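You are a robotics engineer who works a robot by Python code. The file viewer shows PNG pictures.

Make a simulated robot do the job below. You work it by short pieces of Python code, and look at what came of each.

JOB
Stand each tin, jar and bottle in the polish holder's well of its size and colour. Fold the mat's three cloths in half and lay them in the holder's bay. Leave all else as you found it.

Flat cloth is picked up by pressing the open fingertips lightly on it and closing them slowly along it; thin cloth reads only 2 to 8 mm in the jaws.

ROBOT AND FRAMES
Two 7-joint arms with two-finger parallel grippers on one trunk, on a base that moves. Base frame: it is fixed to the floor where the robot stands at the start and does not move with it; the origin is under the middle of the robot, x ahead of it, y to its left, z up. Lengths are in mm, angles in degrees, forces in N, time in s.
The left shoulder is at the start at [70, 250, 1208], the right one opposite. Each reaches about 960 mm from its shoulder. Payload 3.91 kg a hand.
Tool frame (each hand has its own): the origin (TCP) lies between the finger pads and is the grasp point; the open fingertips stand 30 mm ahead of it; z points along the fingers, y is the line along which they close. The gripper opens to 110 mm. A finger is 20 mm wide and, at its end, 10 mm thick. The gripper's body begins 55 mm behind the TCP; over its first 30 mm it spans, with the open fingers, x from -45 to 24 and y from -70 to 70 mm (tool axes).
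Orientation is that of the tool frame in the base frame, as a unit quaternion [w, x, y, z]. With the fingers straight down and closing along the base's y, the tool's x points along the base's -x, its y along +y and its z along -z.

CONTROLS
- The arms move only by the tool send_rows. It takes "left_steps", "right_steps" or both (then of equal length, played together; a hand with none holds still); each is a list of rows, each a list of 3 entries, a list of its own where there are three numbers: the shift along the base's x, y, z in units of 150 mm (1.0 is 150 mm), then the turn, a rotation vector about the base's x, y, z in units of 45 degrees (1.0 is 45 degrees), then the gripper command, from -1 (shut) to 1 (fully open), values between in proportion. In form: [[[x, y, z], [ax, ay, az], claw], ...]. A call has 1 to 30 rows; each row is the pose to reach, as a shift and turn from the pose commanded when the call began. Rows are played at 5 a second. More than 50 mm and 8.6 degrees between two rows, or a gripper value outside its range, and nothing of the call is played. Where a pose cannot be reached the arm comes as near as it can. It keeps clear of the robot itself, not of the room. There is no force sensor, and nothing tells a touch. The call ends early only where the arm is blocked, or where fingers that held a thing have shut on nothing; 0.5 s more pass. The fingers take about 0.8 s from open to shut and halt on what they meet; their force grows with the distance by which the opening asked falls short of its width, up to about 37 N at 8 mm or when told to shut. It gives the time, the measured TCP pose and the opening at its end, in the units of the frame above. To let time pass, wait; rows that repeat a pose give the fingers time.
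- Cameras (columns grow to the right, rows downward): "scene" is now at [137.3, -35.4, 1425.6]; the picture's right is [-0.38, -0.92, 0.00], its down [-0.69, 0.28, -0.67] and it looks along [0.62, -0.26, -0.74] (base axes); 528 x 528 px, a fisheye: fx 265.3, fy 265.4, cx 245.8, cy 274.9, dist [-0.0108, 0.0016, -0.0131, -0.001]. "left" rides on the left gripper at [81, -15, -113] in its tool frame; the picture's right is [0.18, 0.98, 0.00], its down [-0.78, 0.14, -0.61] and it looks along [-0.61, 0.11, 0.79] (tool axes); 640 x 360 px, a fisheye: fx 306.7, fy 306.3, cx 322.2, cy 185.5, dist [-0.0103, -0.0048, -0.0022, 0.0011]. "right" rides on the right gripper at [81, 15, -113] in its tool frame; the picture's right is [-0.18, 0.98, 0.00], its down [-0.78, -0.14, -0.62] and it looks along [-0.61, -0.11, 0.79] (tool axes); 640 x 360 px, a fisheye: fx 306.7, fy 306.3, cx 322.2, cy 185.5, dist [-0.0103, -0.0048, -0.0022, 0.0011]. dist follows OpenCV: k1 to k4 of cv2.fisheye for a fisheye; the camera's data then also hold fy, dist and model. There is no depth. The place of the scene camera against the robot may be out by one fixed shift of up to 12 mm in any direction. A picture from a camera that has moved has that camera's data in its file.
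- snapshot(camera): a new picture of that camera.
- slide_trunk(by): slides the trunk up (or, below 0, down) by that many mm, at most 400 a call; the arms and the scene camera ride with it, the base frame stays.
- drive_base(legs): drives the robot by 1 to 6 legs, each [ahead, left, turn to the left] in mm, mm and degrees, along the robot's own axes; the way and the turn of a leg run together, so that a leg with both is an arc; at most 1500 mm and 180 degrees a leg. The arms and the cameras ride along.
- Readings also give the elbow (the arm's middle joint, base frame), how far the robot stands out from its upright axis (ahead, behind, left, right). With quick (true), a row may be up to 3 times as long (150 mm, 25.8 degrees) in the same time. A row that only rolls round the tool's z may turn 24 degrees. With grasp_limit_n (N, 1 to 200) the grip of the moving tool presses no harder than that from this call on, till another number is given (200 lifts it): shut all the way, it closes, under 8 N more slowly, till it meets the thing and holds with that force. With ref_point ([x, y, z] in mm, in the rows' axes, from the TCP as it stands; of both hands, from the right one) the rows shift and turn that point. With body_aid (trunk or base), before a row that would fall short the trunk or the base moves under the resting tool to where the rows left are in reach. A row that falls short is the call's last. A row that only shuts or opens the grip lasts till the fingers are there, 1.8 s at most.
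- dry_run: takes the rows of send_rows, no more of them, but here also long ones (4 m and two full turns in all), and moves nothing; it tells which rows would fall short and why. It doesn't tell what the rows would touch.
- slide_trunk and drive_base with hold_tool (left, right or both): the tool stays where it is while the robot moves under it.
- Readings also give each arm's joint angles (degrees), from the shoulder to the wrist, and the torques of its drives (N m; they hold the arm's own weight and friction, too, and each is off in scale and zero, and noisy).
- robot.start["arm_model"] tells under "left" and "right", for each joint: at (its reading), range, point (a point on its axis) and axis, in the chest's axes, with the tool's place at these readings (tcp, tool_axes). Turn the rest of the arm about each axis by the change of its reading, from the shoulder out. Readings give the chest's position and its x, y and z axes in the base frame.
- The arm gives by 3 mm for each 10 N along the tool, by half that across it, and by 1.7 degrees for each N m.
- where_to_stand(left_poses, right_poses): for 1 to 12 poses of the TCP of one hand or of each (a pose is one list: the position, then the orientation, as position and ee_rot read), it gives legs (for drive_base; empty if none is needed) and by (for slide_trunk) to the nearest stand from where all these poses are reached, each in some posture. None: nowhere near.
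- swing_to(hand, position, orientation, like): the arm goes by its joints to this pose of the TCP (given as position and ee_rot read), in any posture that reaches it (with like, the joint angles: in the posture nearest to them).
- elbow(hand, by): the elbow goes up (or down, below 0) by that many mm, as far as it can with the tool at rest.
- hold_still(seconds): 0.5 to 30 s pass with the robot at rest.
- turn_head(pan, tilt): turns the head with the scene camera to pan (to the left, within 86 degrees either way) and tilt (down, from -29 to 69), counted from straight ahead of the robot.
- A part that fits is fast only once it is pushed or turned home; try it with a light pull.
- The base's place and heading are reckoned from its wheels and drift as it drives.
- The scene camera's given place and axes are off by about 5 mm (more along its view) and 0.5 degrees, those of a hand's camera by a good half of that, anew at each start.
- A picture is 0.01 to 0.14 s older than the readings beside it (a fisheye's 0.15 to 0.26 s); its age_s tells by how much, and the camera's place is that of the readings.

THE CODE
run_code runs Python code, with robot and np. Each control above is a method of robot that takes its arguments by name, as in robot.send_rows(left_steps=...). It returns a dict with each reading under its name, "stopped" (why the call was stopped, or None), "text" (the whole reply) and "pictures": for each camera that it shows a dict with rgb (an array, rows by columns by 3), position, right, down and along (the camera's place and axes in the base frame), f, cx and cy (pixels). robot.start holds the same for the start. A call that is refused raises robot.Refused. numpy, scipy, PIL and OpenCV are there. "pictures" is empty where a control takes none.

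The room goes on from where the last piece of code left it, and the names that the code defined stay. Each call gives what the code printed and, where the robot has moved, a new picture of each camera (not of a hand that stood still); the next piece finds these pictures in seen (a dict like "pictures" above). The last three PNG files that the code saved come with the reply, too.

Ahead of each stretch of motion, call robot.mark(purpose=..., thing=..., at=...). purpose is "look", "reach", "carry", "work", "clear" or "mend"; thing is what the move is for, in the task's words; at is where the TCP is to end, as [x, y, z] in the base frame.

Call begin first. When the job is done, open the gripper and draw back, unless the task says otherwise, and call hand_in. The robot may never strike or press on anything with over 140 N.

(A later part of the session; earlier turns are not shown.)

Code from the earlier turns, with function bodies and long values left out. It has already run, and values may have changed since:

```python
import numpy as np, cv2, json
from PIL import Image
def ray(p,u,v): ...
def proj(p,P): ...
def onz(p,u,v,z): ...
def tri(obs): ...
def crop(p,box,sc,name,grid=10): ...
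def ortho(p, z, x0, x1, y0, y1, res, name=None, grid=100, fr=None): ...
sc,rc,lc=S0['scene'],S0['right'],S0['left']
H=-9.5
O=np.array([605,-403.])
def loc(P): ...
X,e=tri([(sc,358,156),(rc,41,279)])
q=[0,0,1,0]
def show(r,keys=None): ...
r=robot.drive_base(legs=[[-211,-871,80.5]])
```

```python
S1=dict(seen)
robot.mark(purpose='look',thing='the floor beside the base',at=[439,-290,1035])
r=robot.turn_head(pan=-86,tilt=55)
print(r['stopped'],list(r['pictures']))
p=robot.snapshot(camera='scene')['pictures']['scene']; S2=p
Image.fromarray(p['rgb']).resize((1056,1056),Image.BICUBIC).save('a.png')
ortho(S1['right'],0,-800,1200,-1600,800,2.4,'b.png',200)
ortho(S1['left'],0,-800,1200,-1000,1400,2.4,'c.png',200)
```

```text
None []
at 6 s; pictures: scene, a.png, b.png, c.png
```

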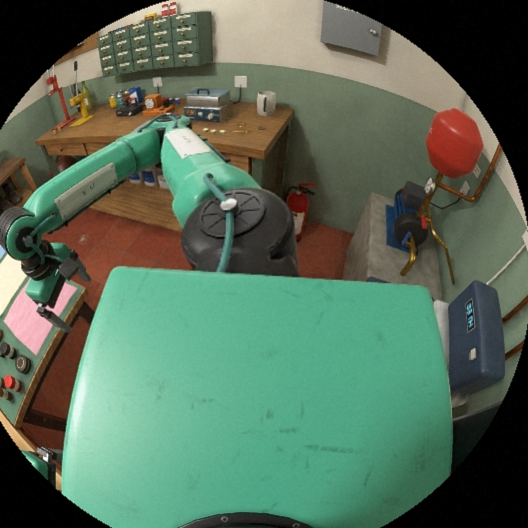

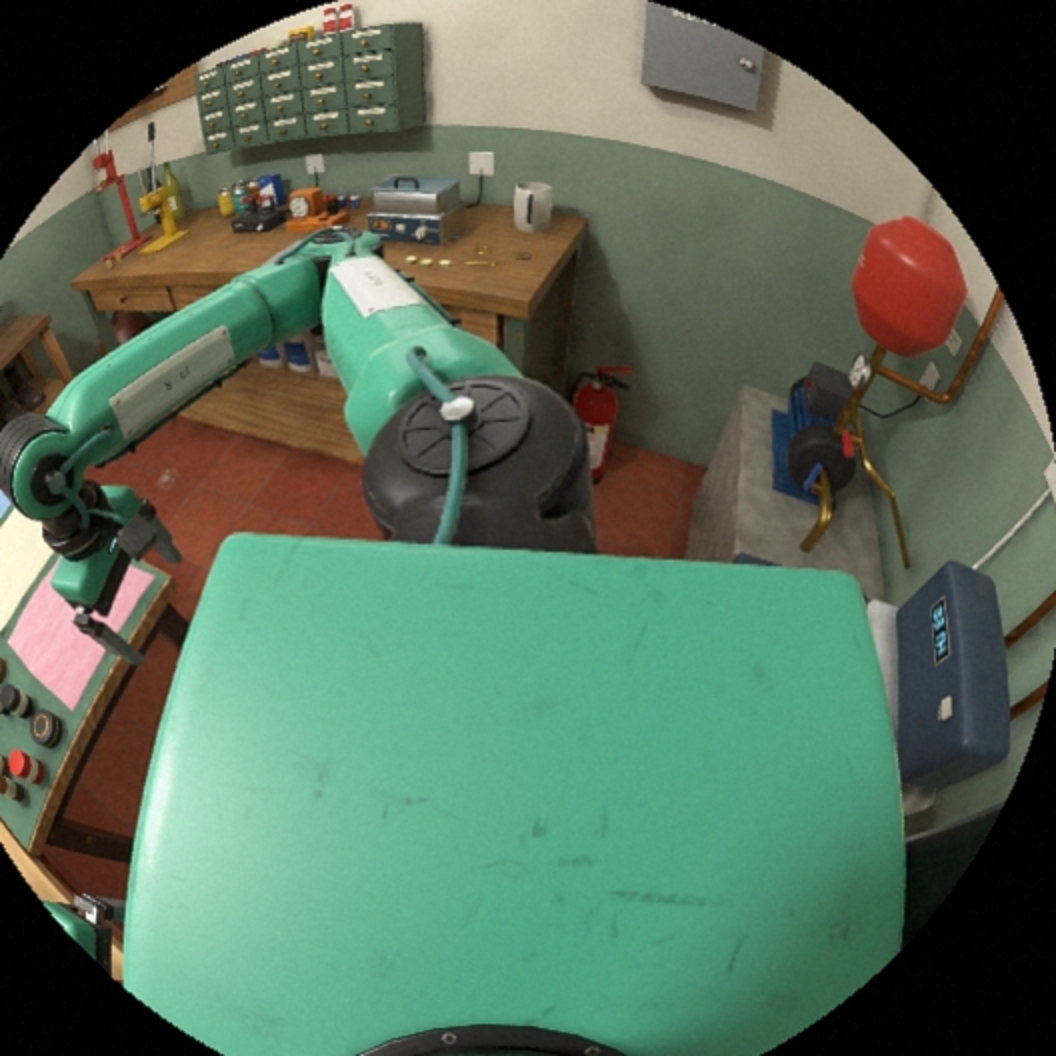

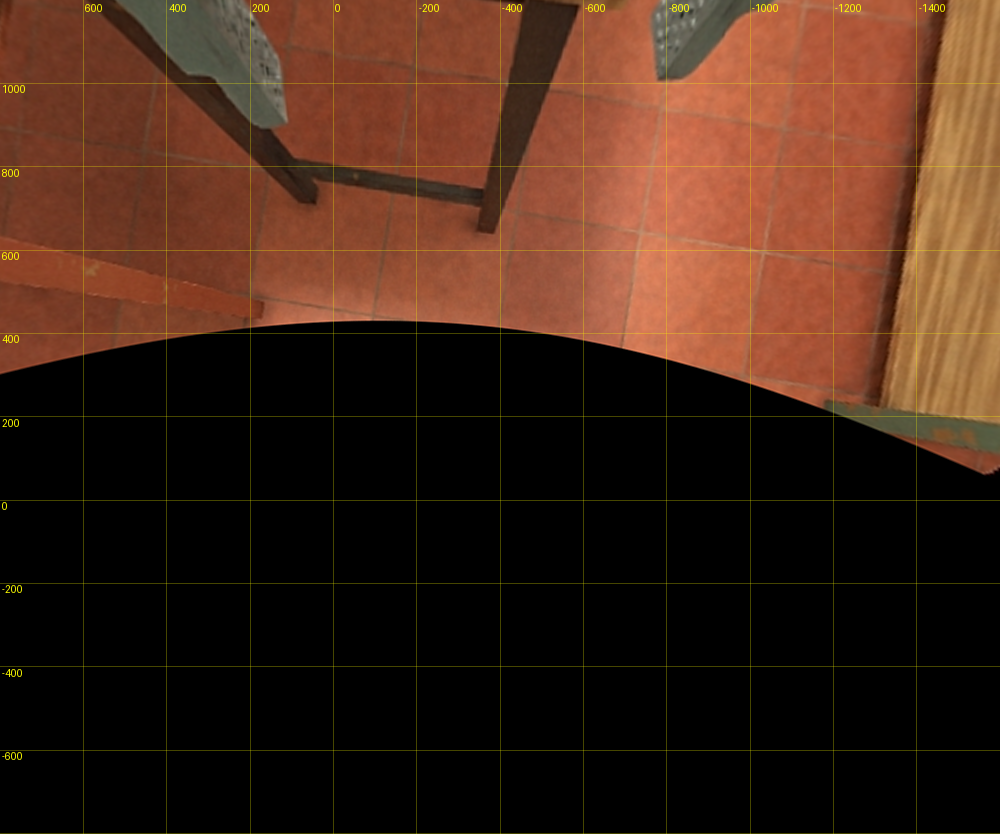

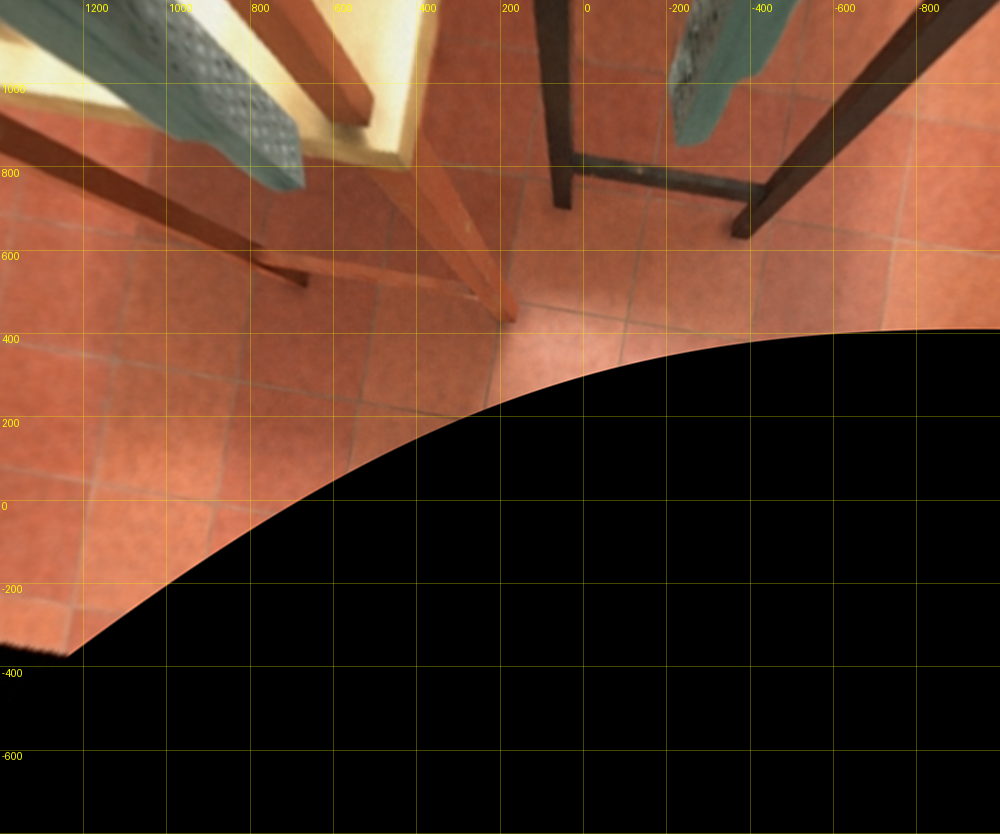

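```python
print(S2['position'],S2['along'])
for n,uv in[('wall/plinth foot',(354,234)),('plinth foot nearer',(343,279)),('wall foot',(310,220))]:
    P=onz(S2,*uv,0);print(n,P,loc(P))
for z in(400,500,600):
    print(z,[loc(onz(S2,*uv,z)) for uv in[(372,194),(367,279),(437,230),(442,298)]])
for z in(900,1000,1100):
    print(z,[loc(onz(S2,*uv,z)) for uv in[(475,281),(449,304),(451,390),(503,378),(434,300)]])
for z in(850,870,890):
    print(z,[loc(onz(S2,*uv,z)) for uv in[(264,150),(294,109),(37,141)]])
print('robot',loc([-13.2,-68.9,0]))
crop(S2,(330,170,528,480),3.5,'a.png')
```

```text
[  56.1 -145.4 1414.8] [ 0.1 -0.6 -0.8]
wall/plinth foot [ -532.4 -1660.1     0. ] [ -914.3 -1427.6     0. ]
plinth foot nearer [ -417.9 -1204.3     0. ] [-876.6 -959.2    0. ]
wall foot [ -169.2 -1731.3     0. ] [ -544.4 -1437.8     0. ]
400 [array([ -929.4, -1445.4,   400. ]), array([-918.8, -687.1,  400. ]), array([-1444.6, -1307.2,   400. ]), array([-1399.1,  -727.4,   400. ])]
500 [array([ -895.4, -1286.9,   500. ]), array([-885.8, -603.3,  500. ]), array([-1359.8, -1162.3,   500. ]), array([-1318.7,  -639.6,   500. ])]
600 [array([ -861.3, -1128.3,   600. ]), array([-852.8, -519.5,  600. ]), array([-1275. , -1017.4,   600. ]), array([-1238.4,  -551.8,   600. ])]
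900 [array([-1164.5,  -407.4,   900. ]), array([-1023.7,  -276.4,   900. ]), array([-1030.1,   -30.7,   900. ]), array([-1277.8,   -90.9,   900. ]), array([-966.1, -272. ,  900. ])]
1000 [array([-1051.7,  -296.5,  1000. ]), array([-938.2, -190.9, 1000. ]), array([-943.5,    7. , 1000. ]), array([-1143. ,   -41.5,  1000. ]), array([-891.9, -187.4, 1000. ])]
1100 [array([-938.9, -185.6, 1100. ]), array([-852.8, -105.5, 1100. ]), array([-856.8,   44.7, 1100. ]), array([-1008.2,     7.9,  1100. ]), array([-817.6, -102.8, 1100. ])]
850 [array([-295.9, -860. ,  850. ]), array([ -297.4, -1506.7,   850. ]), array([1619.5, -871.5,  850. ])]
870 [array([-306.1, -823.7,  870. ]), array([ -307.6, -1447.5,   870. ]), array([1541.5, -834.9,  870. ])]
890 [array([-316.3, -787.5,  890. ]), array([ -317.7, -1388.4,   890. ]), array([1463.5, -798.2,  890. ])]
robot [-664.9  227.5    0. ]
at 6 s; pictures: a.png
```

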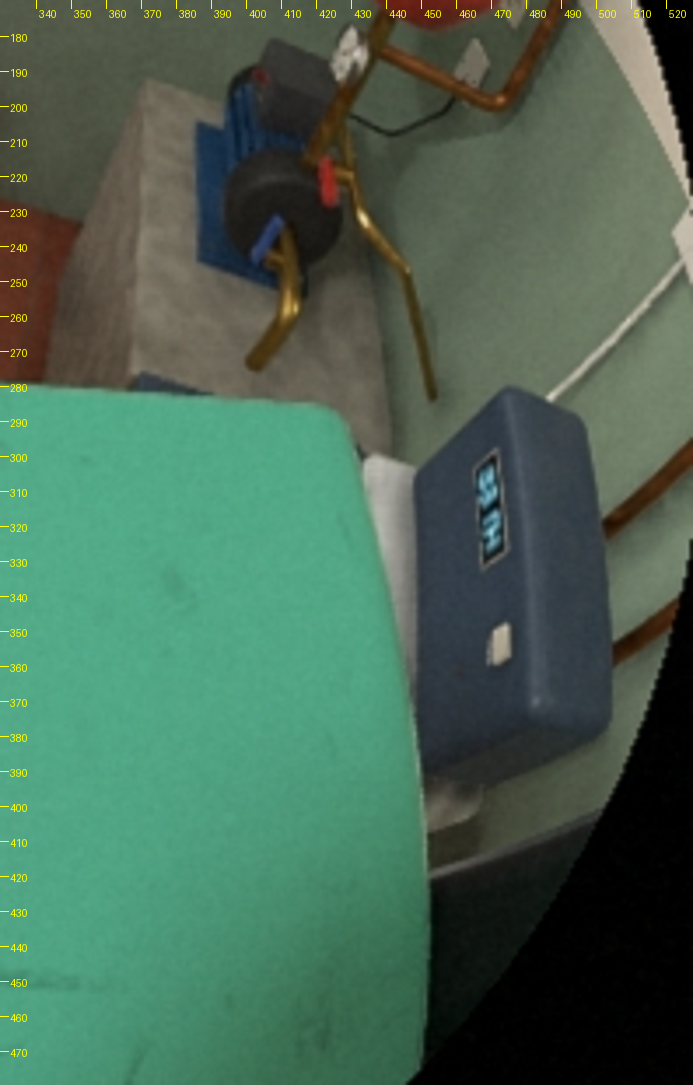

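```python
for z in(600,700,750,800): print(z,loc(onz(S2,370,276.5,z)),loc(onz(S2,451,420,z)))
def R2(a):
    a=np.radians(a);return np.array([[np.cos(a),-np.sin(a)],[np.sin(a),np.cos(a)]])
def play(pose,legs,n=40):
    out=[];p=np.array(pose[:2],float);h=pose[2]
    for a,l,t in legs:
        for i in range(n):
            p=p+R2(h+t/n/2)@np.array([a,l])/n;h+=t/n;out.append([*p,h])
    return np.array(out)
def boxd(P,x0,x1,y0,y1):
    dx=np.maximum(np.maximum(x0-P[...,0],P[...,0]-x1),0);dy=np.maximum(np.maximum(y0-P[...,1],P[...,1]-y1),0)
    return np.hypot(dx,dy)
armpts=[];armr=[]
for A,B,rr in[((70,250),(415,434),70),((415,434),(335,88),65),((335,20),(335,160),50),((425,-268),(262,-600),65)]:
    for t in np.linspace(0,1,8): armpts.append(np.array(A)*(1-t)+np.array(B)*t);armr.append(rr)
armpts=np.array(armpts);armr=np.array(armr)
post=loc([460,196])[:2]
def clear(T):
    d={}
    d['soft']=boxd(T,-1400,-800,-500,-30).min()-290
    d['table']=boxd(T,0,860,0,520).min()-290
    d['left']=boxd(T,-272,1000,528,1100).min()-290
    d['bench']=boxd(T,-310,1600,-1400,-800).min()-290
    m=1e9
    for x,y,h in T:
        Q=armpts@R2(h).T+[x,y]
        m=min(m,(boxd(Q,post[0]-20,1000,post[1]-25,post[1]+25)-armr).min())
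    d['post']=m
    return d
p0=[*loc([-13.2,-68.9])[:2],6.7+9.5]
print(p0,clear(np.array([p0])))
def twist(pa,pb):
    th=np.radians(pb[2]-pa[2]);d=R2(-pa[2])@(np.array(pb[:2])-pa[:2])
    if abs(th)<1e-6:return [*d,0.]
    V=np.array([[np.sin(th),-(1-np.cos(th))],[1-np.cos(th),np.sin(th)]])/th
    return [*np.linalg.solve(V,d),np.degrees(th)]
for way in([[-400,-100,50],[-60,-400,90]],[[-420,-60,45],[-100,-400,90]],[[-450,0,40],[-150,-400,90]],[[-100,-400,90]],[[-450,20,35],[-300,-300,70],[0,-400,90]]):
    ps=[p0]+way;legs=[twist(a,b) for a,b in zip(ps,ps[1:])]
    T=play(p0,legs);print(np.array(legs).tolist(),{k:round(v) for k,v in clear(T).items()})
```

```text
600 [-865.1 -536.9  600. ] [-1310.2   -25.8   600. ]
700 [-830.6 -451.   700. ] [-1221.1    -2.6   700. ]
750 [-813.3 -408.   750. ] [-1176.5     9.    750. ]
800 [-796.1 -365.   800. ] [-1131.9    20.6   800. ]
[np.float64(-664.864163988369), np.float64(227.4855895305181), 16.2] {'soft': np.float64(0.7929211491243677), 'table': np.float64(374.864163988369), 'left': np.float64(204.62224196461318), 'bench': np.float64(797.0396550154187), 'post': np.float64(49.28810898549415)}
[[43.67164774332571, -425.1212716358463, 33.8], [-169.03277342646842, -430.79693935668695, 40.0]] {'soft': -50, 'table': 90, 'left': 207, 'bench': 110, 'post': 50}
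[[65.10605294555134, -376.04327037685533, 28.8], [-196.67650650570496, -436.8967114474926, 45.0]] {'soft': -41, 'table': 103, 'left': 207, 'bench': 110, 'post': 49}
[[82.98436497343353, -304.05601851358165, 23.8], [-243.38737204738638, -455.24822465965383, 50.0]] {'soft': -29, 'table': 124, 'left': 205, 'bench': 110, 'post': 39}
[[-174.44628116530768, -888.6367860061808, 73.8]] {'soft': -98, 'table': 122, 'left': 217, 'bench': 110, 'post': 58}
[[104.5884783330022, -281.2168384086929, 18.8], [-165.11413076274124, -318.73941141597743, 35.0], [-46.62266300099422, -314.4009142024159, 20.0]] {'soft': -21, 'table': 102, 'left': 205, 'bench': 110, 'post': -2}
at 6 s; pictures: none, as the robot has not moved
```

```python
from scipy.optimize import minimize
def mk(x):
    ps=[p0,list(x[:3]),list(x[3:6]),[0,-400,90]]
    return [twist(a,b) for a,b in zip(ps,ps[1:])]
def cost(x):
    legs=mk(x);T=play(p0,legs,12);c=clear(T)
    s=np.r_[0,np.cumsum(np.linalg.norm(np.diff(T[:,:2],axis=0),axis=1))]
    soft=boxd(T,-1400,-800,-500,-30)-290
    need=np.minimum(s*0.35,110)
    return (np.maximum(need-soft,0)**2).mean()+max(0,52-c['post'])**2+max(0,100-c['table'])**2+max(0,105-c['bench'])**2+max(0,100-c['left'])**2+0.02*s[-1]
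best=None
for x0 in([-500,120,35,-330,-200,55],[-450,50,45,-250,-300,70]):
    o=minimize(cost,x0,method='Nelder-Mead',options=dict(maxfev=700))
    print(o.fun,o.x,np.array(mk(o.x)).round().tolist(),{k:round(v) for k,v in clear(play(p0,mk(o.x))).items()})
    if best is None or o.fun<best.fun:best=o
T=play(p0,mk(best.x),6);print(np.c_[T,boxd(T,-1400,-800,-500,-30)-290])
```

```text
81.9386867593863 [-450.4  143.2   59.8 -373.1 -269.3   33.3] [[120.0, -203.0, 44.0], [-249.0, -343.0, -27.0], [65.0, -407.0, 57.0]] {'soft': -5, 'table': 102, 'left': 134, 'bench': 105, 'post': 51}
92.59427960697576 [-412.3  132.7   65.8 -400.7 -210.4   57.8] [[132.0, -245.0, 50.0], [-297.0, -172.0, -8.0], [-72.0, -443.0, 32.0]] {'soft': -6, 'table': 100, 'left': 129, 'bench': 110, 'post': 50}
[[-634.6  202.4   23.5   -4.7]
 [-601.3  181.3   30.7    0.1]
 [-565.7  164.7   38.    14.6]
 [-528.2  152.6   45.3   37.4]
 [-489.5  145.4   52.6   66.6]
 [-450.2  143.2   59.8  100.3]
 [-424.2   77.6   55.4  100.9]
 [-403.2   10.2   51.   108.8]
 [-387.6  -58.6   46.6  122.4]
 [-377.3 -128.4   42.1  132.7]
 [-372.4 -198.9   37.7  137.6]
 [-373.  -269.4   33.3  137. ]
 [-322.7 -316.2   42.7  187.3]
 [-265.4 -354.1   52.2  244.6]
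 [-202.7 -382.1   61.6  307.3]
 [-136.3 -399.4   71.1  373.7]
 [ -67.9 -405.5   80.5  442.1]
 [   0.6 -400.3   90.   510.6]]
at 6 s; pictures: none, as the robot has not moved
```

```python
for way in([[-480,170,50],[-220,-390,90]],[[-470,180,55],[-220,-390,90]],[[-500,190,45],[-220,-390,90]],[[-470,150,50],[-200,-390,90]],[[-480,200,55],[-200,-390,90]]):
    ps=[p0]+way;legs=[twist(a,b) for a,b in zip(ps,ps[1:])]
    T=play(p0,legs);print(np.array(legs).round().tolist(),{k:round(v) for k,v in clear(T).items()},(boxd(T,-1400,-800,-500,-30)-290)[::8])
```

```text
[[125.0, -151.0, 34.0], [-446.0, -445.0, 40.0]] {'soft': 0, 'table': 126, 'left': 124, 'bench': 120, 'post': 26} [  0.3   2.1  13.5  33.3  59.9  80.6  58.4  91.9 146.9 217.1]
[[133.0, -155.0, 39.0], [-476.0, -416.0, 35.0]] {'soft': 0, 'table': 115, 'left': 110, 'bench': 120, 'post': 31} [  0.4   3.6  17.5  40.6  70.7  94.5  71.8 103.1 155.6 221.7]
[[124.0, -117.0, 29.0], [-440.0, -493.0, 45.0]] {'soft': 1, 'table': 136, 'left': 118, 'bench': 120, 'post': 18} [  0.9   5.8  17.7  35.7  58.7  73.4  39.7  72.1 131.8 209.2]
[[123.0, -174.0, 34.0], [-424.0, -447.0, 40.0]] {'soft': -2, 'table': 115, 'left': 137, 'bench': 120, 'post': 33} [ -0.1  -1.2   8.8  28.8  56.6  80.5  69.3 107.8 164.8 236.4]
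[[137.0, -132.0, 39.0], [-486.0, -451.0, 35.0]] {'soft': 1, 'table': 106, 'left': 98, 'bench': 120, 'post': 20} [  0.9   7.   22.5  45.8  75.   96.7  70.5 104.3 163.  235.7]
at 6 s; pictures: none, as the robot has not moved
```

```python
def mk(x):
    ps=[p0,list(x[:3]),list(x[3:6]),[-100,-400,90]]
    return [twist(a,b) for a,b in zip(ps,ps[1:])]
def cost(x):
    legs=mk(x);T=play(p0,legs,12);c=clear(T)
    s=np.r_[0,np.cumsum(np.linalg.norm(np.diff(T[:,:2],axis=0),axis=1))]
    soft=boxd(T,-1400,-800,-500,-30)-290
    need=np.minimum(s*0.3,100)
    mono=sum(max(0,-l[2])**2 for l in legs)*10
    return (np.maximum(need-soft,0)**2).mean()+max(0,48-c['post'])**2+max(0,100-c['table'])**2+max(0,105-c['bench'])**2+max(0,100-c['left'])**2+0.02*s[-1]+mono
best=None
for x0 in([-560,190,45,-400,-50,60],[-450,150,60,-380,-200,65],[-600,200,35,-420,60,60]):
    o=minimize(cost,x0,method='Nelder-Mead',options=dict(maxfev=700))
    print(o.fun,o.x,np.array(mk(o.x)).round().tolist(),{k:round(v) for k,v in clear(play(p0,mk(o.x))).items()})
    if best is None or o.fun<best.fun:best=o
T=play(p0,mk(best.x),6);print(np.c_[T,boxd(T,-1400,-800,-500,-30)-290])
```

```text
126.32164380291658 [-505.3  157.8   46.4 -398.9  -71.3   45.9] [[101.0, -144.0, 30.0], [-92.0, -235.0, -1.0], [-197.0, -411.0, 44.0]] {'soft': -2, 'table': 96, 'left': 148, 'bench': 110, 'post': 46}
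35.325808747754586 [-479.6  167.6   55.8 -323.7 -246.4   55.8] [[117.0, -161.0, 40.0], [-255.0, -361.0, -0.0], [-82.0, -263.0, 34.0]] {'soft': -1, 'table': 100, 'left': 126, 'bench': 110, 'post': 47}
165.09051164642085 [-535.6  186.2   44.1 -462.9   64.8   44. ] [[92.0, -102.0, 28.0], [-32.0, -138.0, -0.0], [-294.0, -530.0, 46.0]] {'soft': 0, 'table': 93, 'left': 142, 'bench': 110, 'post': 46}
[[-637.5  208.8   22.8   -1.2]
 [-608.3  193.3   29.4    4.3]
 [-577.4  181.4   36.    17. ]
 [-545.3  173.    42.6   35.7]
 [-512.6  168.4   49.2   59.3]
 [-479.5  167.6   55.8   86.6]
 [-453.5   98.6   55.8   79.6]
 [-427.5   29.6   55.8   87.3]
 [-401.5  -39.4   55.8  108.5]
 [-375.5 -108.4   55.8  134.5]
 [-349.6 -177.4   55.8  160.4]
 [-323.6 -246.4   55.8  186.4]
 [-293.3 -280.9   61.5  216.7]
 [-259.8 -312.2   67.2  250.2]
 [-223.3 -340.1   72.9  286.7]
 [-184.2 -364.1   78.6  325.8]
 [-142.9 -384.2   84.3  367.1]
 [ -99.8 -400.1   90.   410.2]]
at 6 s; pictures: none, as the robot has not moved
```

```python
robot.mark(purpose='reach',thing='the table with the polish holder, tins, jars and bottles',at=[410,-430,1042])
robot.turn_head(pan=0,tilt=52)
legs=[[122,-155,40],[-260,-366,0],[-82,-263,34]]
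T=play(p0,legs);print(T[-1],clear(T))
r=robot.drive_base(legs=legs)
show(r); LAST=r
print(loc(r['robot x, y, heading']))
```

```text
[ -94.5 -396.4   90.2] {'soft': np.float64(-0.5694457155759665), 'table': np.float64(95.11869600991298), 'left': np.float64(118.60901887584691), 'bench': np.float64(113.61029524772476), 'post': np.float64(40.101584199374216)}
stopped: None
  clock 14.8
  left_position [414.8, -439.7, 1041.9]
  left_ee_rot [-0.001, -0.64, 0.768, -0.004]
  left_width 109.8
  left_joint angles [74.9, 29.9, -70.4, 138.8, -89.7, 107.2, -73.2]
  left_joint torques [20.94, 1.83, 6.61, -0.66, -0.24, -0.3, 0.26]
  left_elbow [88.9, -297.9, 1121.1]
  right_position [781.0, -417.2, 1034.3]
  right_ee_rot [0.0, -0.64, 0.769, 0.006]
  right_width 109.8
  right_joint angles [78.9, 63.7, -73.9, 132.0, -89.9, 97.3, -112.5]
  right_joint torques [15.09, 3.33, 8.08, 0.79, -0.07, -0.15, 0.11]
  right_elbow [1076.9, -638.0, 1175.9]
  trunk travel left (down, up) [-643.0, 297.0]
  robot x, y, heading [436.2, -785.6, 79.7]
  stands out [490.0, 290.0, 510.0, 670.0]
  chest position [441.1, -782.4, 1207.4]
  head pan, tilt [-0.1, 52.0]
[-103.3 -405.2   79.7]
at 15 s; pictures: scene, right, left
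```

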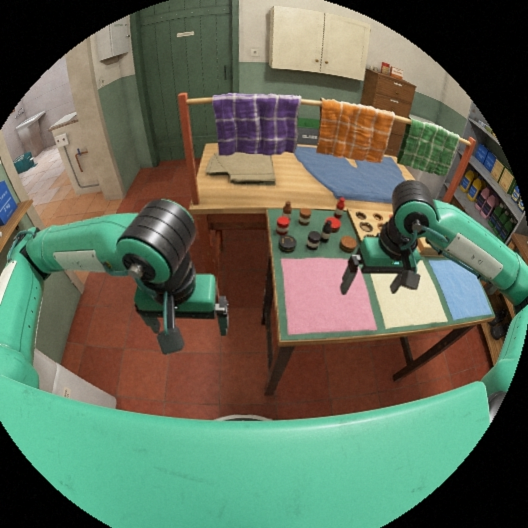

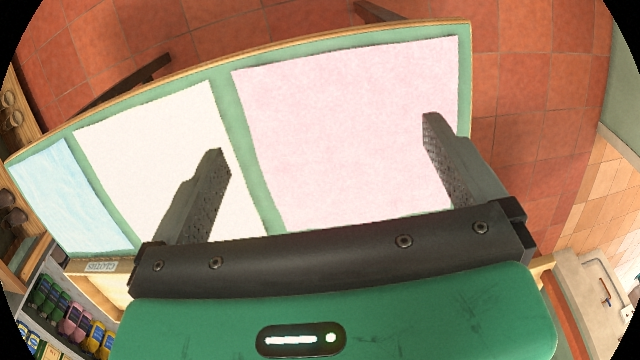

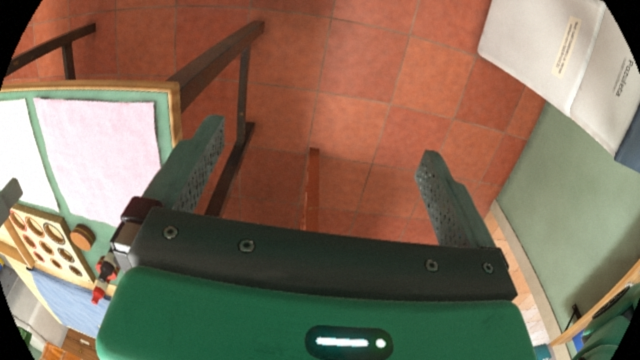

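```python
S3=dict(seen); sc,rc,lc=S3['scene'],S3['right'],S3['left']
crop(sc,(255,185,510,400),4.5,'a.png')
crop(rc,(0,0,500,300),2.4,'b.png',20)
crop(lc,(0,60,220,320),4,'c.png',10)
```

```text
at 15 s; pictures: a.png, b.png, c.png
```

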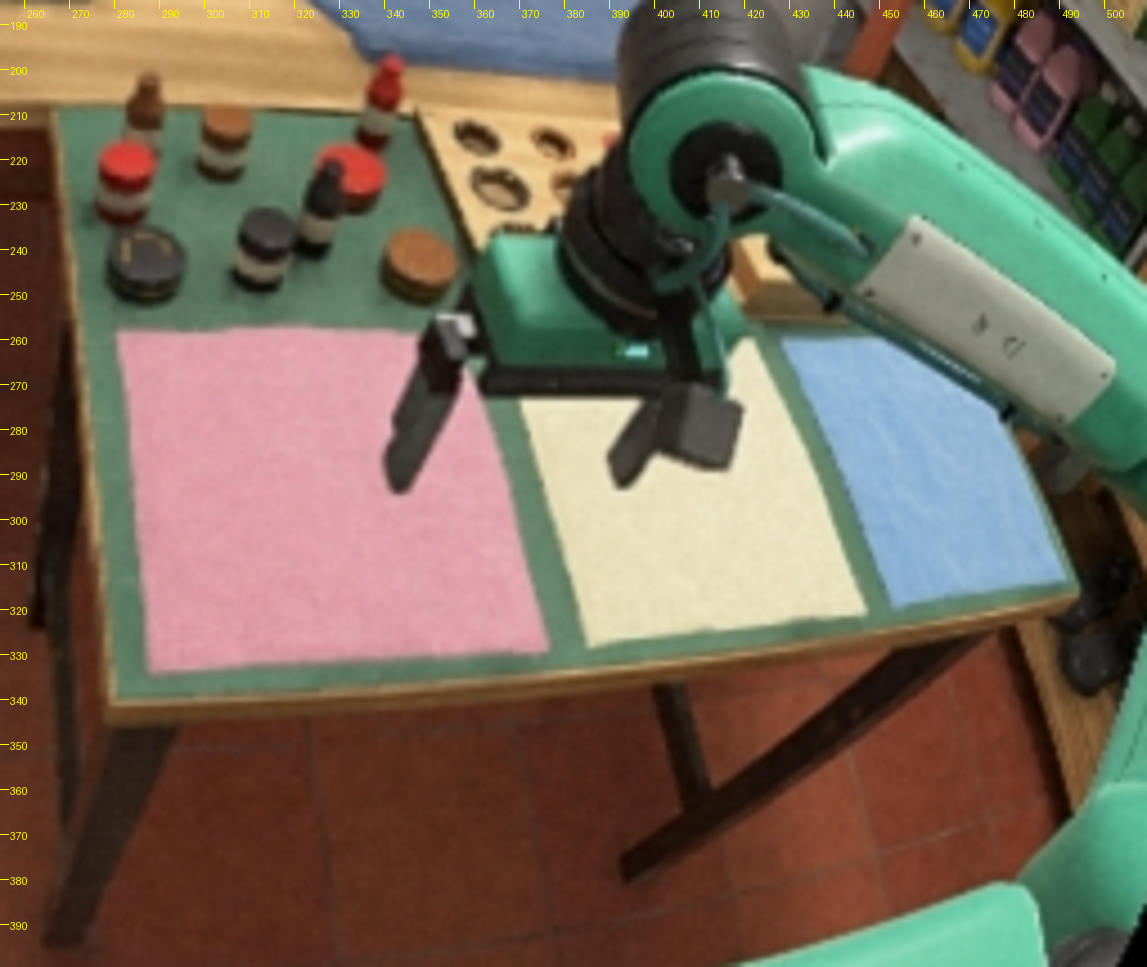

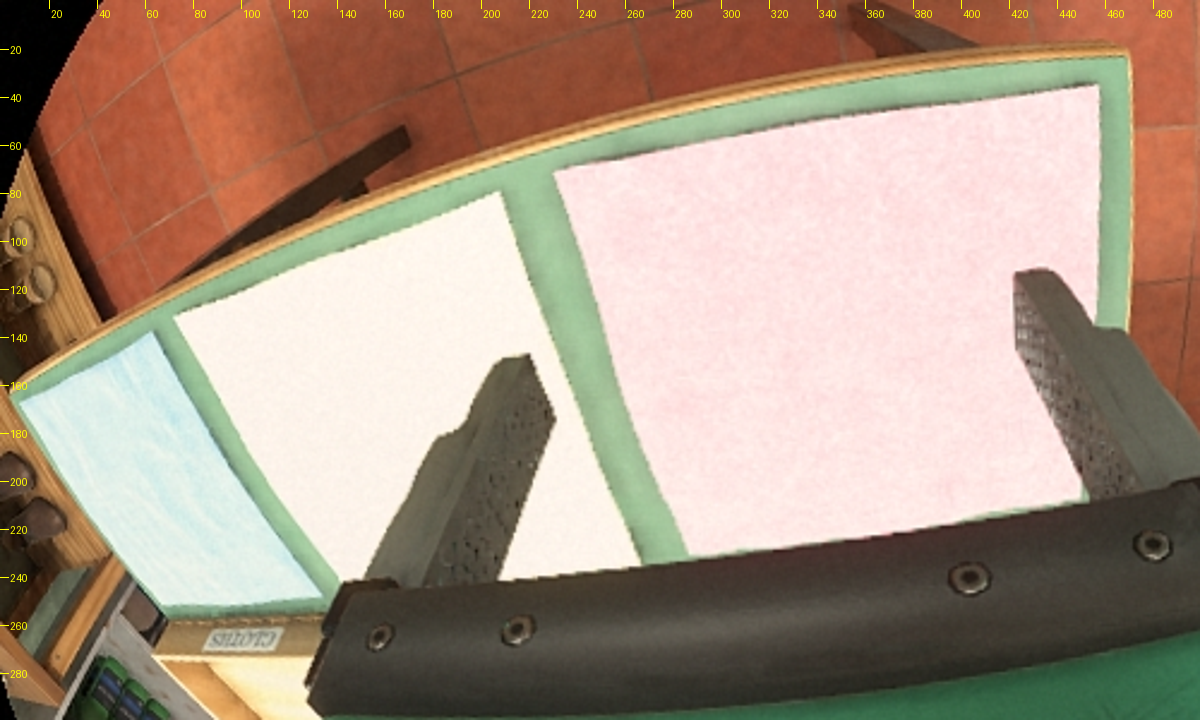

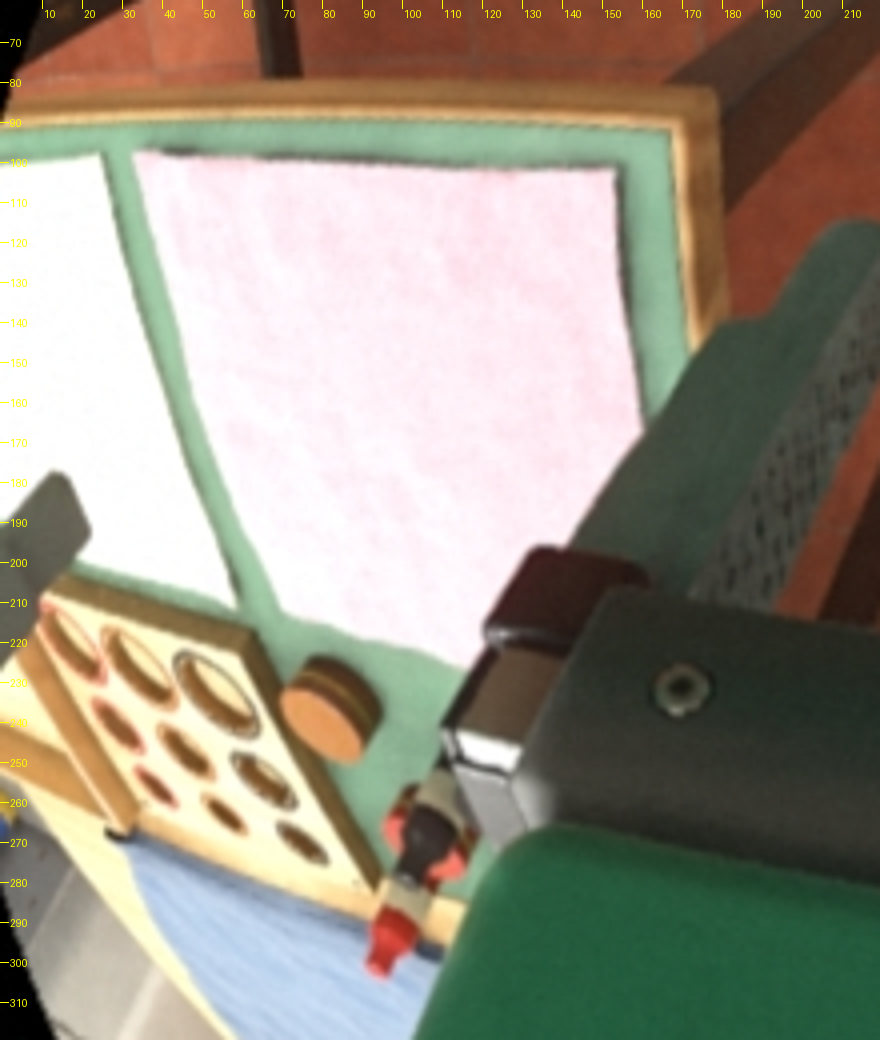

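```python
obs={'pinkNL':[(sc,287.5,334),(rc,457,34.5),(lc,153,101.5)],
'pinkNR':[(sc,376.3,329),(rc,230,70.5),(lc,32,96.5)],
'creamNL':[(sc,385.3,328.3),(rc,207.8,78.8),(lc,24.7,97.3)],
'creamNR':[(sc,447.3,320.7),(rc,71.5,131)],
'blueNL':[(sc,453,319.5),(rc,63.3,137)],
'blueNR':[(sc,491,313.5),(rc,7,166.5)],
'blueFL':[(sc,427.7,259.5),(rc,133.5,248)],
'matNL':[(sc,280,339.3),(rc,468,22.5),(lc,167,91.5)],
'browntin':[(sc,348,242),(lc,79.5,240)],
'redbottletop':[(sc,341.5,198.5),(lc,94,302)],
}
for k,o in obs.items():
    X,e=tri(o);print(k,X,loc(X),e)
ortho(sc,825,-100,950,-100,650,0.9,'a.png',100,fr=(O,H))
```

```text
pinkNL [ 625.4 -398.2  823.6] [ 19.3   8.1 823.6] [array([3.1, 0.4]), array([ 2.8, -0.1]), array([3.8, 1. ])]
pinkNR [ 866.6 -445.2  832.9] [265.    1.6 832.9] [array([ 3.7, -0.3]), array([ 5.9, -3.6]), array([2. , 1.6])]
creamNL [ 896.8 -447.8  828.7] [295.2   3.9 828.7] [array([ 3.1, -0.7]), array([ 4.8, -3.8]), array([1.5, 1.2])]
creamNR [1114.8 -491.6  848.7] [517.4  -3.3 848.7] [array([ 1.2, -1.6]), array([ 2.3, -3.8])]
blueNL [1151.1 -493.3  840.9] [553.5   1.1 840.9] [array([ 1. , -1.5]), array([ 1.8, -3.4])]
blueNR [1370.1 -535.9  846.5] [776.6  -4.8 846.5] [array([ 0.4, -1.5]), array([ 0.4, -2.8])]
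blueFL [1092.2 -314.1  918.9] [465.8 168.1 918.9] [array([0.6, 0.7]), array([1.6, 1.3])]
matNL [ 605.3 -406.5  816.3] [  0.9  -3.4 816.3] [array([3.3, 0.8]), array([3. , 0.4]), array([4. , 1.3])]
browntin [ 877.8 -166.4  871. ] [230.  278.4 871. ] [array([0.5, 0.9]), array([0.6, 1.6])]
redbottletop [918.6  -8.1 918.1] [244.2 441.2 918.1] [array([0.7, 0.9]), array([0.9, 1.5])]
at 15 s; pictures: a.png
```

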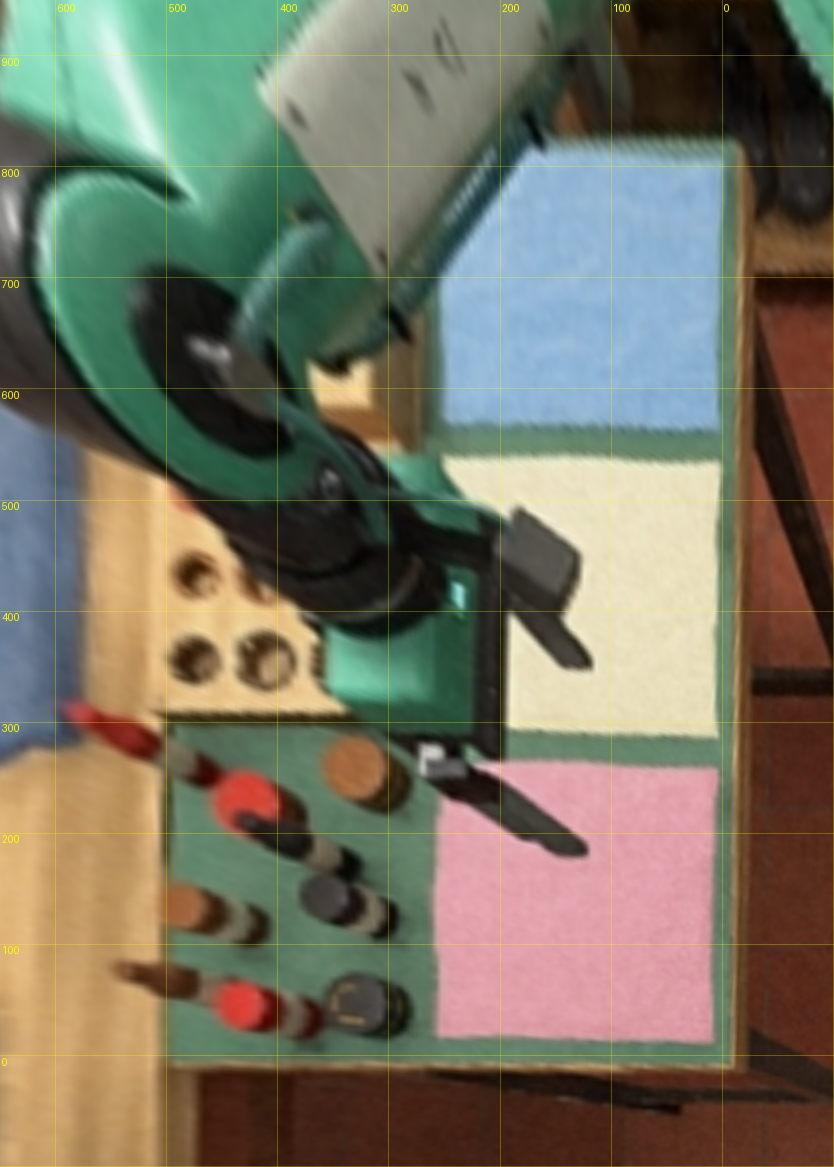

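```python
print('shoe shelf',loc(onz(sc,481,323,150)),loc(onz(sc,492,365,150)))
cur=[*loc(LAST['robot x, y, heading'])[:2],LAST['robot x, y, heading'][2]+9.5]
leg=twist(cur,[545,-308,89.6]);print(leg)
robot.mark(purpose='reach',thing='the table with the polish holder, tins, jars and bottles',at=[1060,-450,1042])
r=robot.drive_base(legs=[[float(x) for x in leg]])
show(r); LAST=r
print(loc(r['robot x, y, heading']))
```

```text
shoe shelf [1626.3  241.8  150. ] [1597.5  -97.8  150. ]
[np.float64(103.99704139659293), np.float64(-647.285568684497), np.float64(0.3999999999999915)]
stopped: None
  clock 18.8
  left_position [1068.3, -458.9, 1041.8]
  left_ee_rot [-0.001, -0.64, 0.768, -0.004]
  left_width 109.8
  left_joint angles [74.9, 29.9, -70.4, 138.8, -89.7, 107.2, -73.2]
  left_joint torques [21.15, 1.68, 6.78, -0.95, -0.22, -0.36, 0.27]
  left_elbow [742.0, -318.0, 1121.0]
  right_position [1434.9, -436.4, 1034.3]
  right_ee_rot [-0.001, -0.64, 0.768, 0.005]
  right_width 109.8
  right_joint angles [78.9, 63.7, -73.9, 132.0, -89.9, 97.3, -112.5]
  right_joint torques [15.11, 3.35, 8.14, 0.88, 0.04, -0.07, 0.18]
  right_elbow [1730.9, -657.0, 1175.9]
  trunk travel left (down, up) [-643.0, 297.0]
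  robot x, y, heading [1096.4, -804.0, 79.7]
  stands out [490.0, 290.0, 510.0, 670.0]
  chest position [1095.2, -801.7, 1207.3]
  head pan, tilt [-0.1, 52.0]
[ 550.8 -314.4   79.7]
at 19 s; pictures: scene, right, left
```

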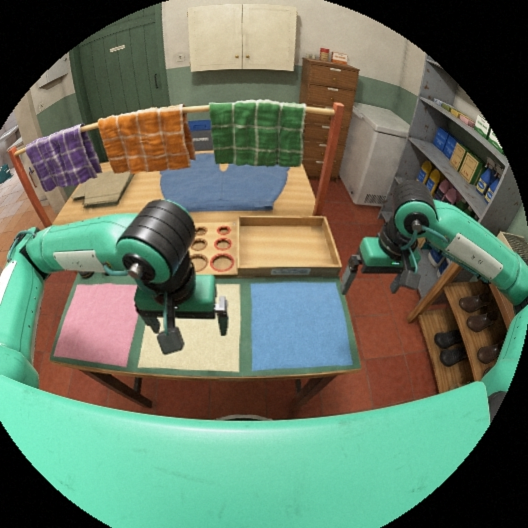

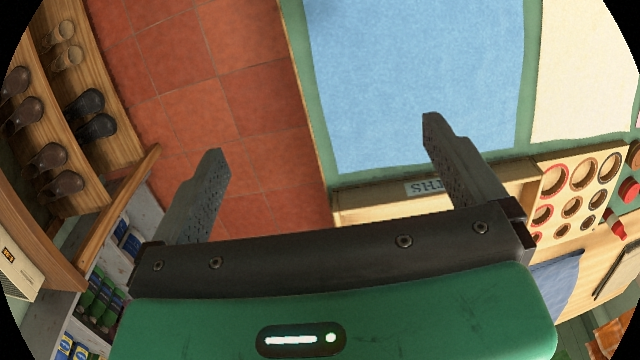

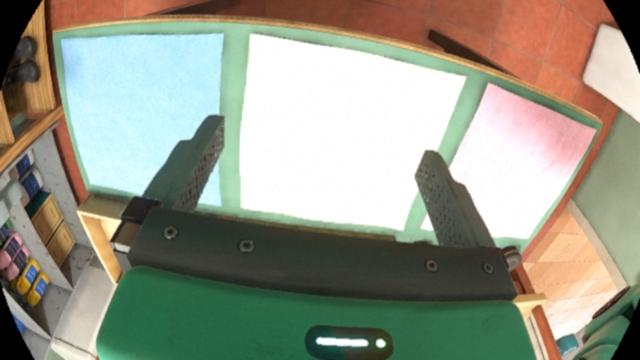

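```python
def snap(c): return robot.snapshot(camera=c)['pictures'][c]
def snapavg(c,n=4):
    ps=[snap(c) for i in range(n)];p=dict(ps[-1]);p['rgb']=np.mean([q['rgb'].astype(float) for q in ps],0).round().astype(np.uint8);return p
S4={c:snapavg(c) for c in('scene','left','right')}
sc,rc,lc=S4['scene'],S4['right'],S4['left']
print(sc['position'],seen['scene']['position'])
crop(sc,(180,200,375,385),6,'a.png')
crop(rc,(300,90,640,280),3.6,'b.png',20)
crop(lc,(40,10,620,270),2.2,'c.png',20)
```

```text
[1120.2 -668.8 1419.1] [1120.2 -668.8 1419.1]
at 19 s; pictures: a.png, b.png, c.png
```

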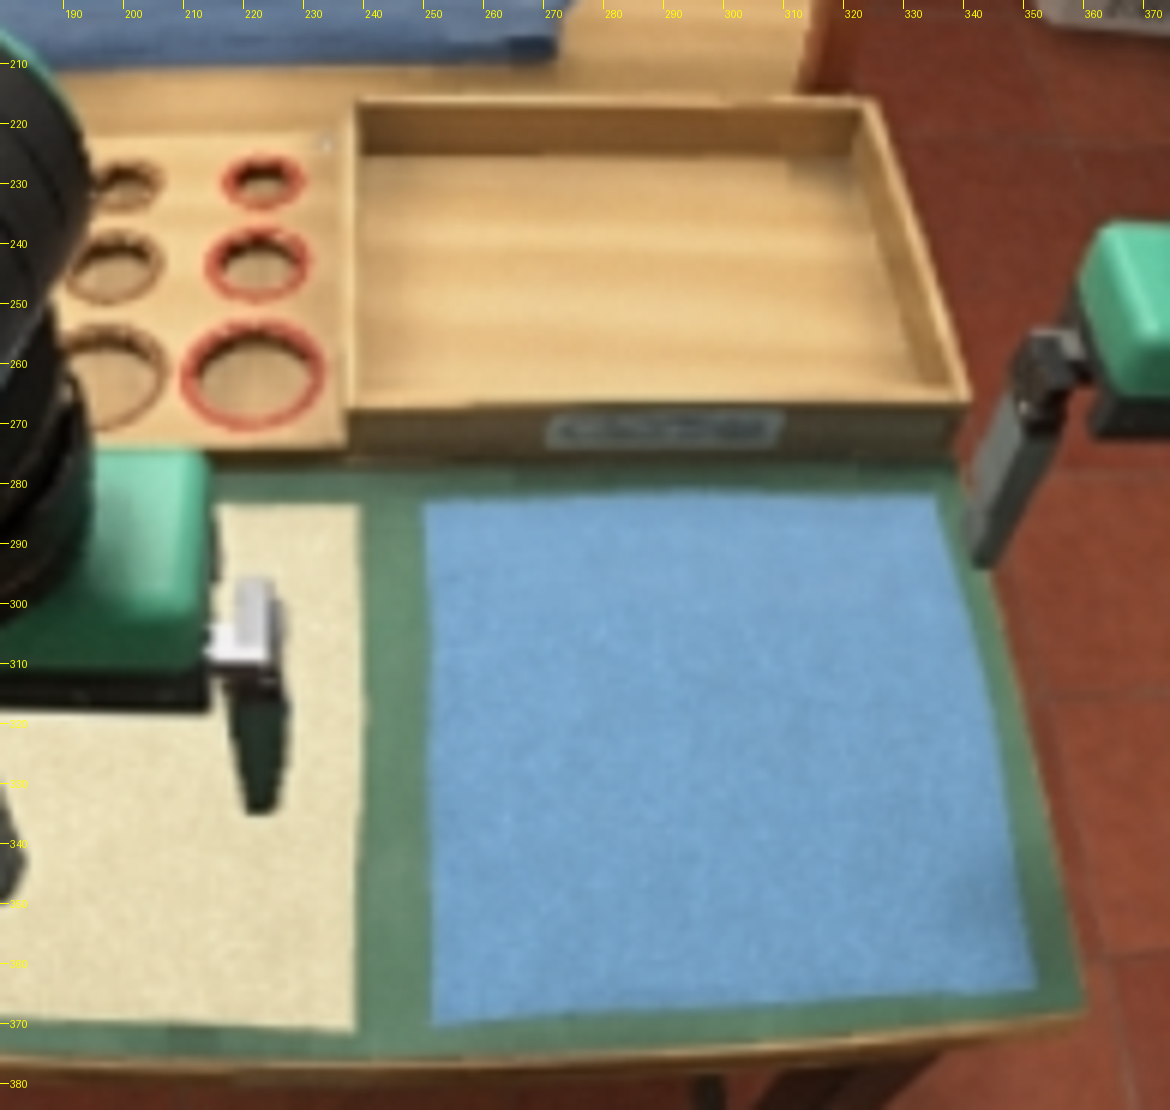

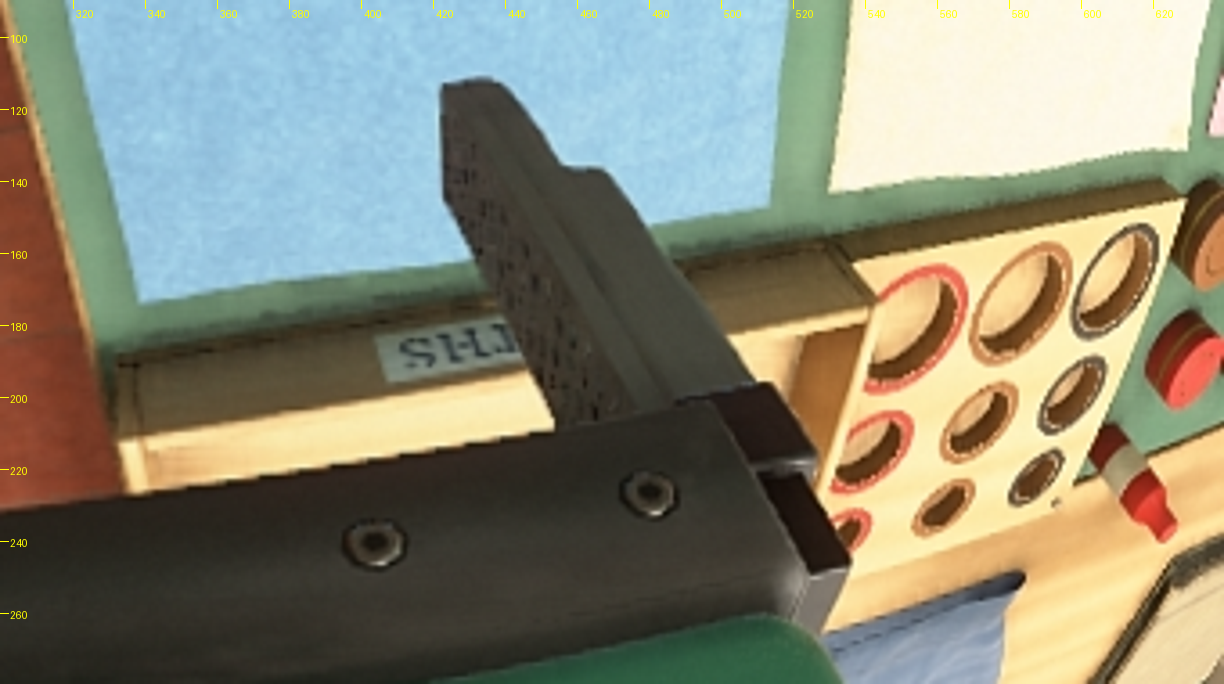

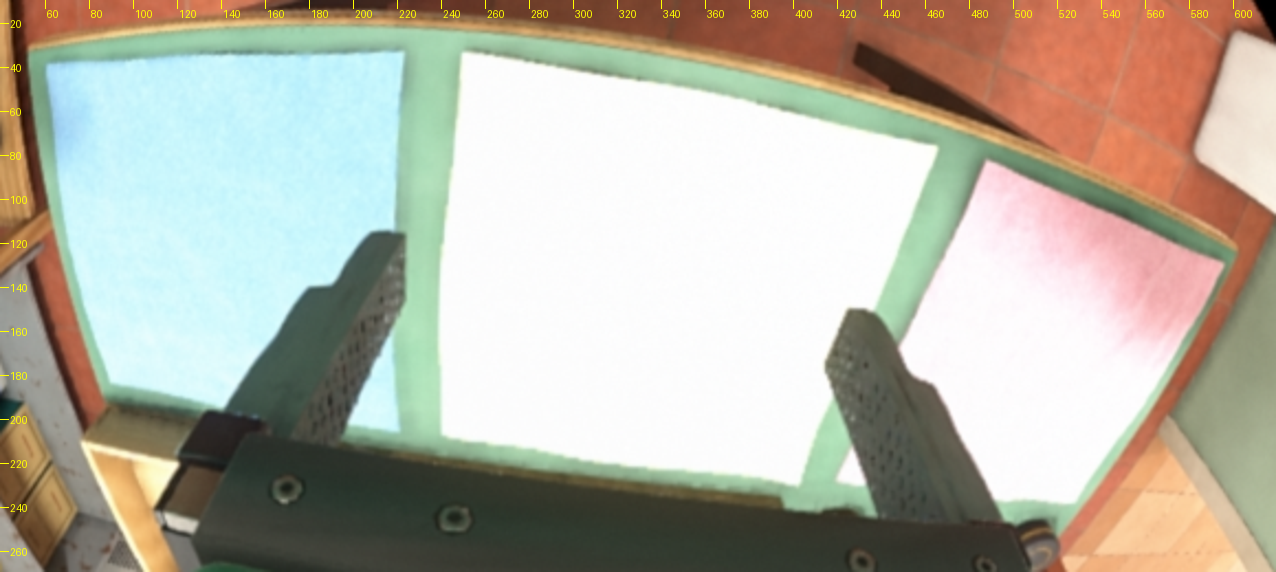

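```python
R3=np.eye(3);R3[:2,:2]=R2(H);O3=np.array([*O,0.])
def toB(P): return R3@np.asarray(P,float)+O3
def toW(P): return R3.T@(np.asarray(P,float)-O3)
def camW(p):
    q=dict(p);q['position']=toW(p['position'])
    for k in('right','down','along'):q[k]=R3.T@np.array(p[k])
    return q
crop(sc,(40,255,190,385),7,'a.png')
```

```text
at 19 s; pictures: a.png
```

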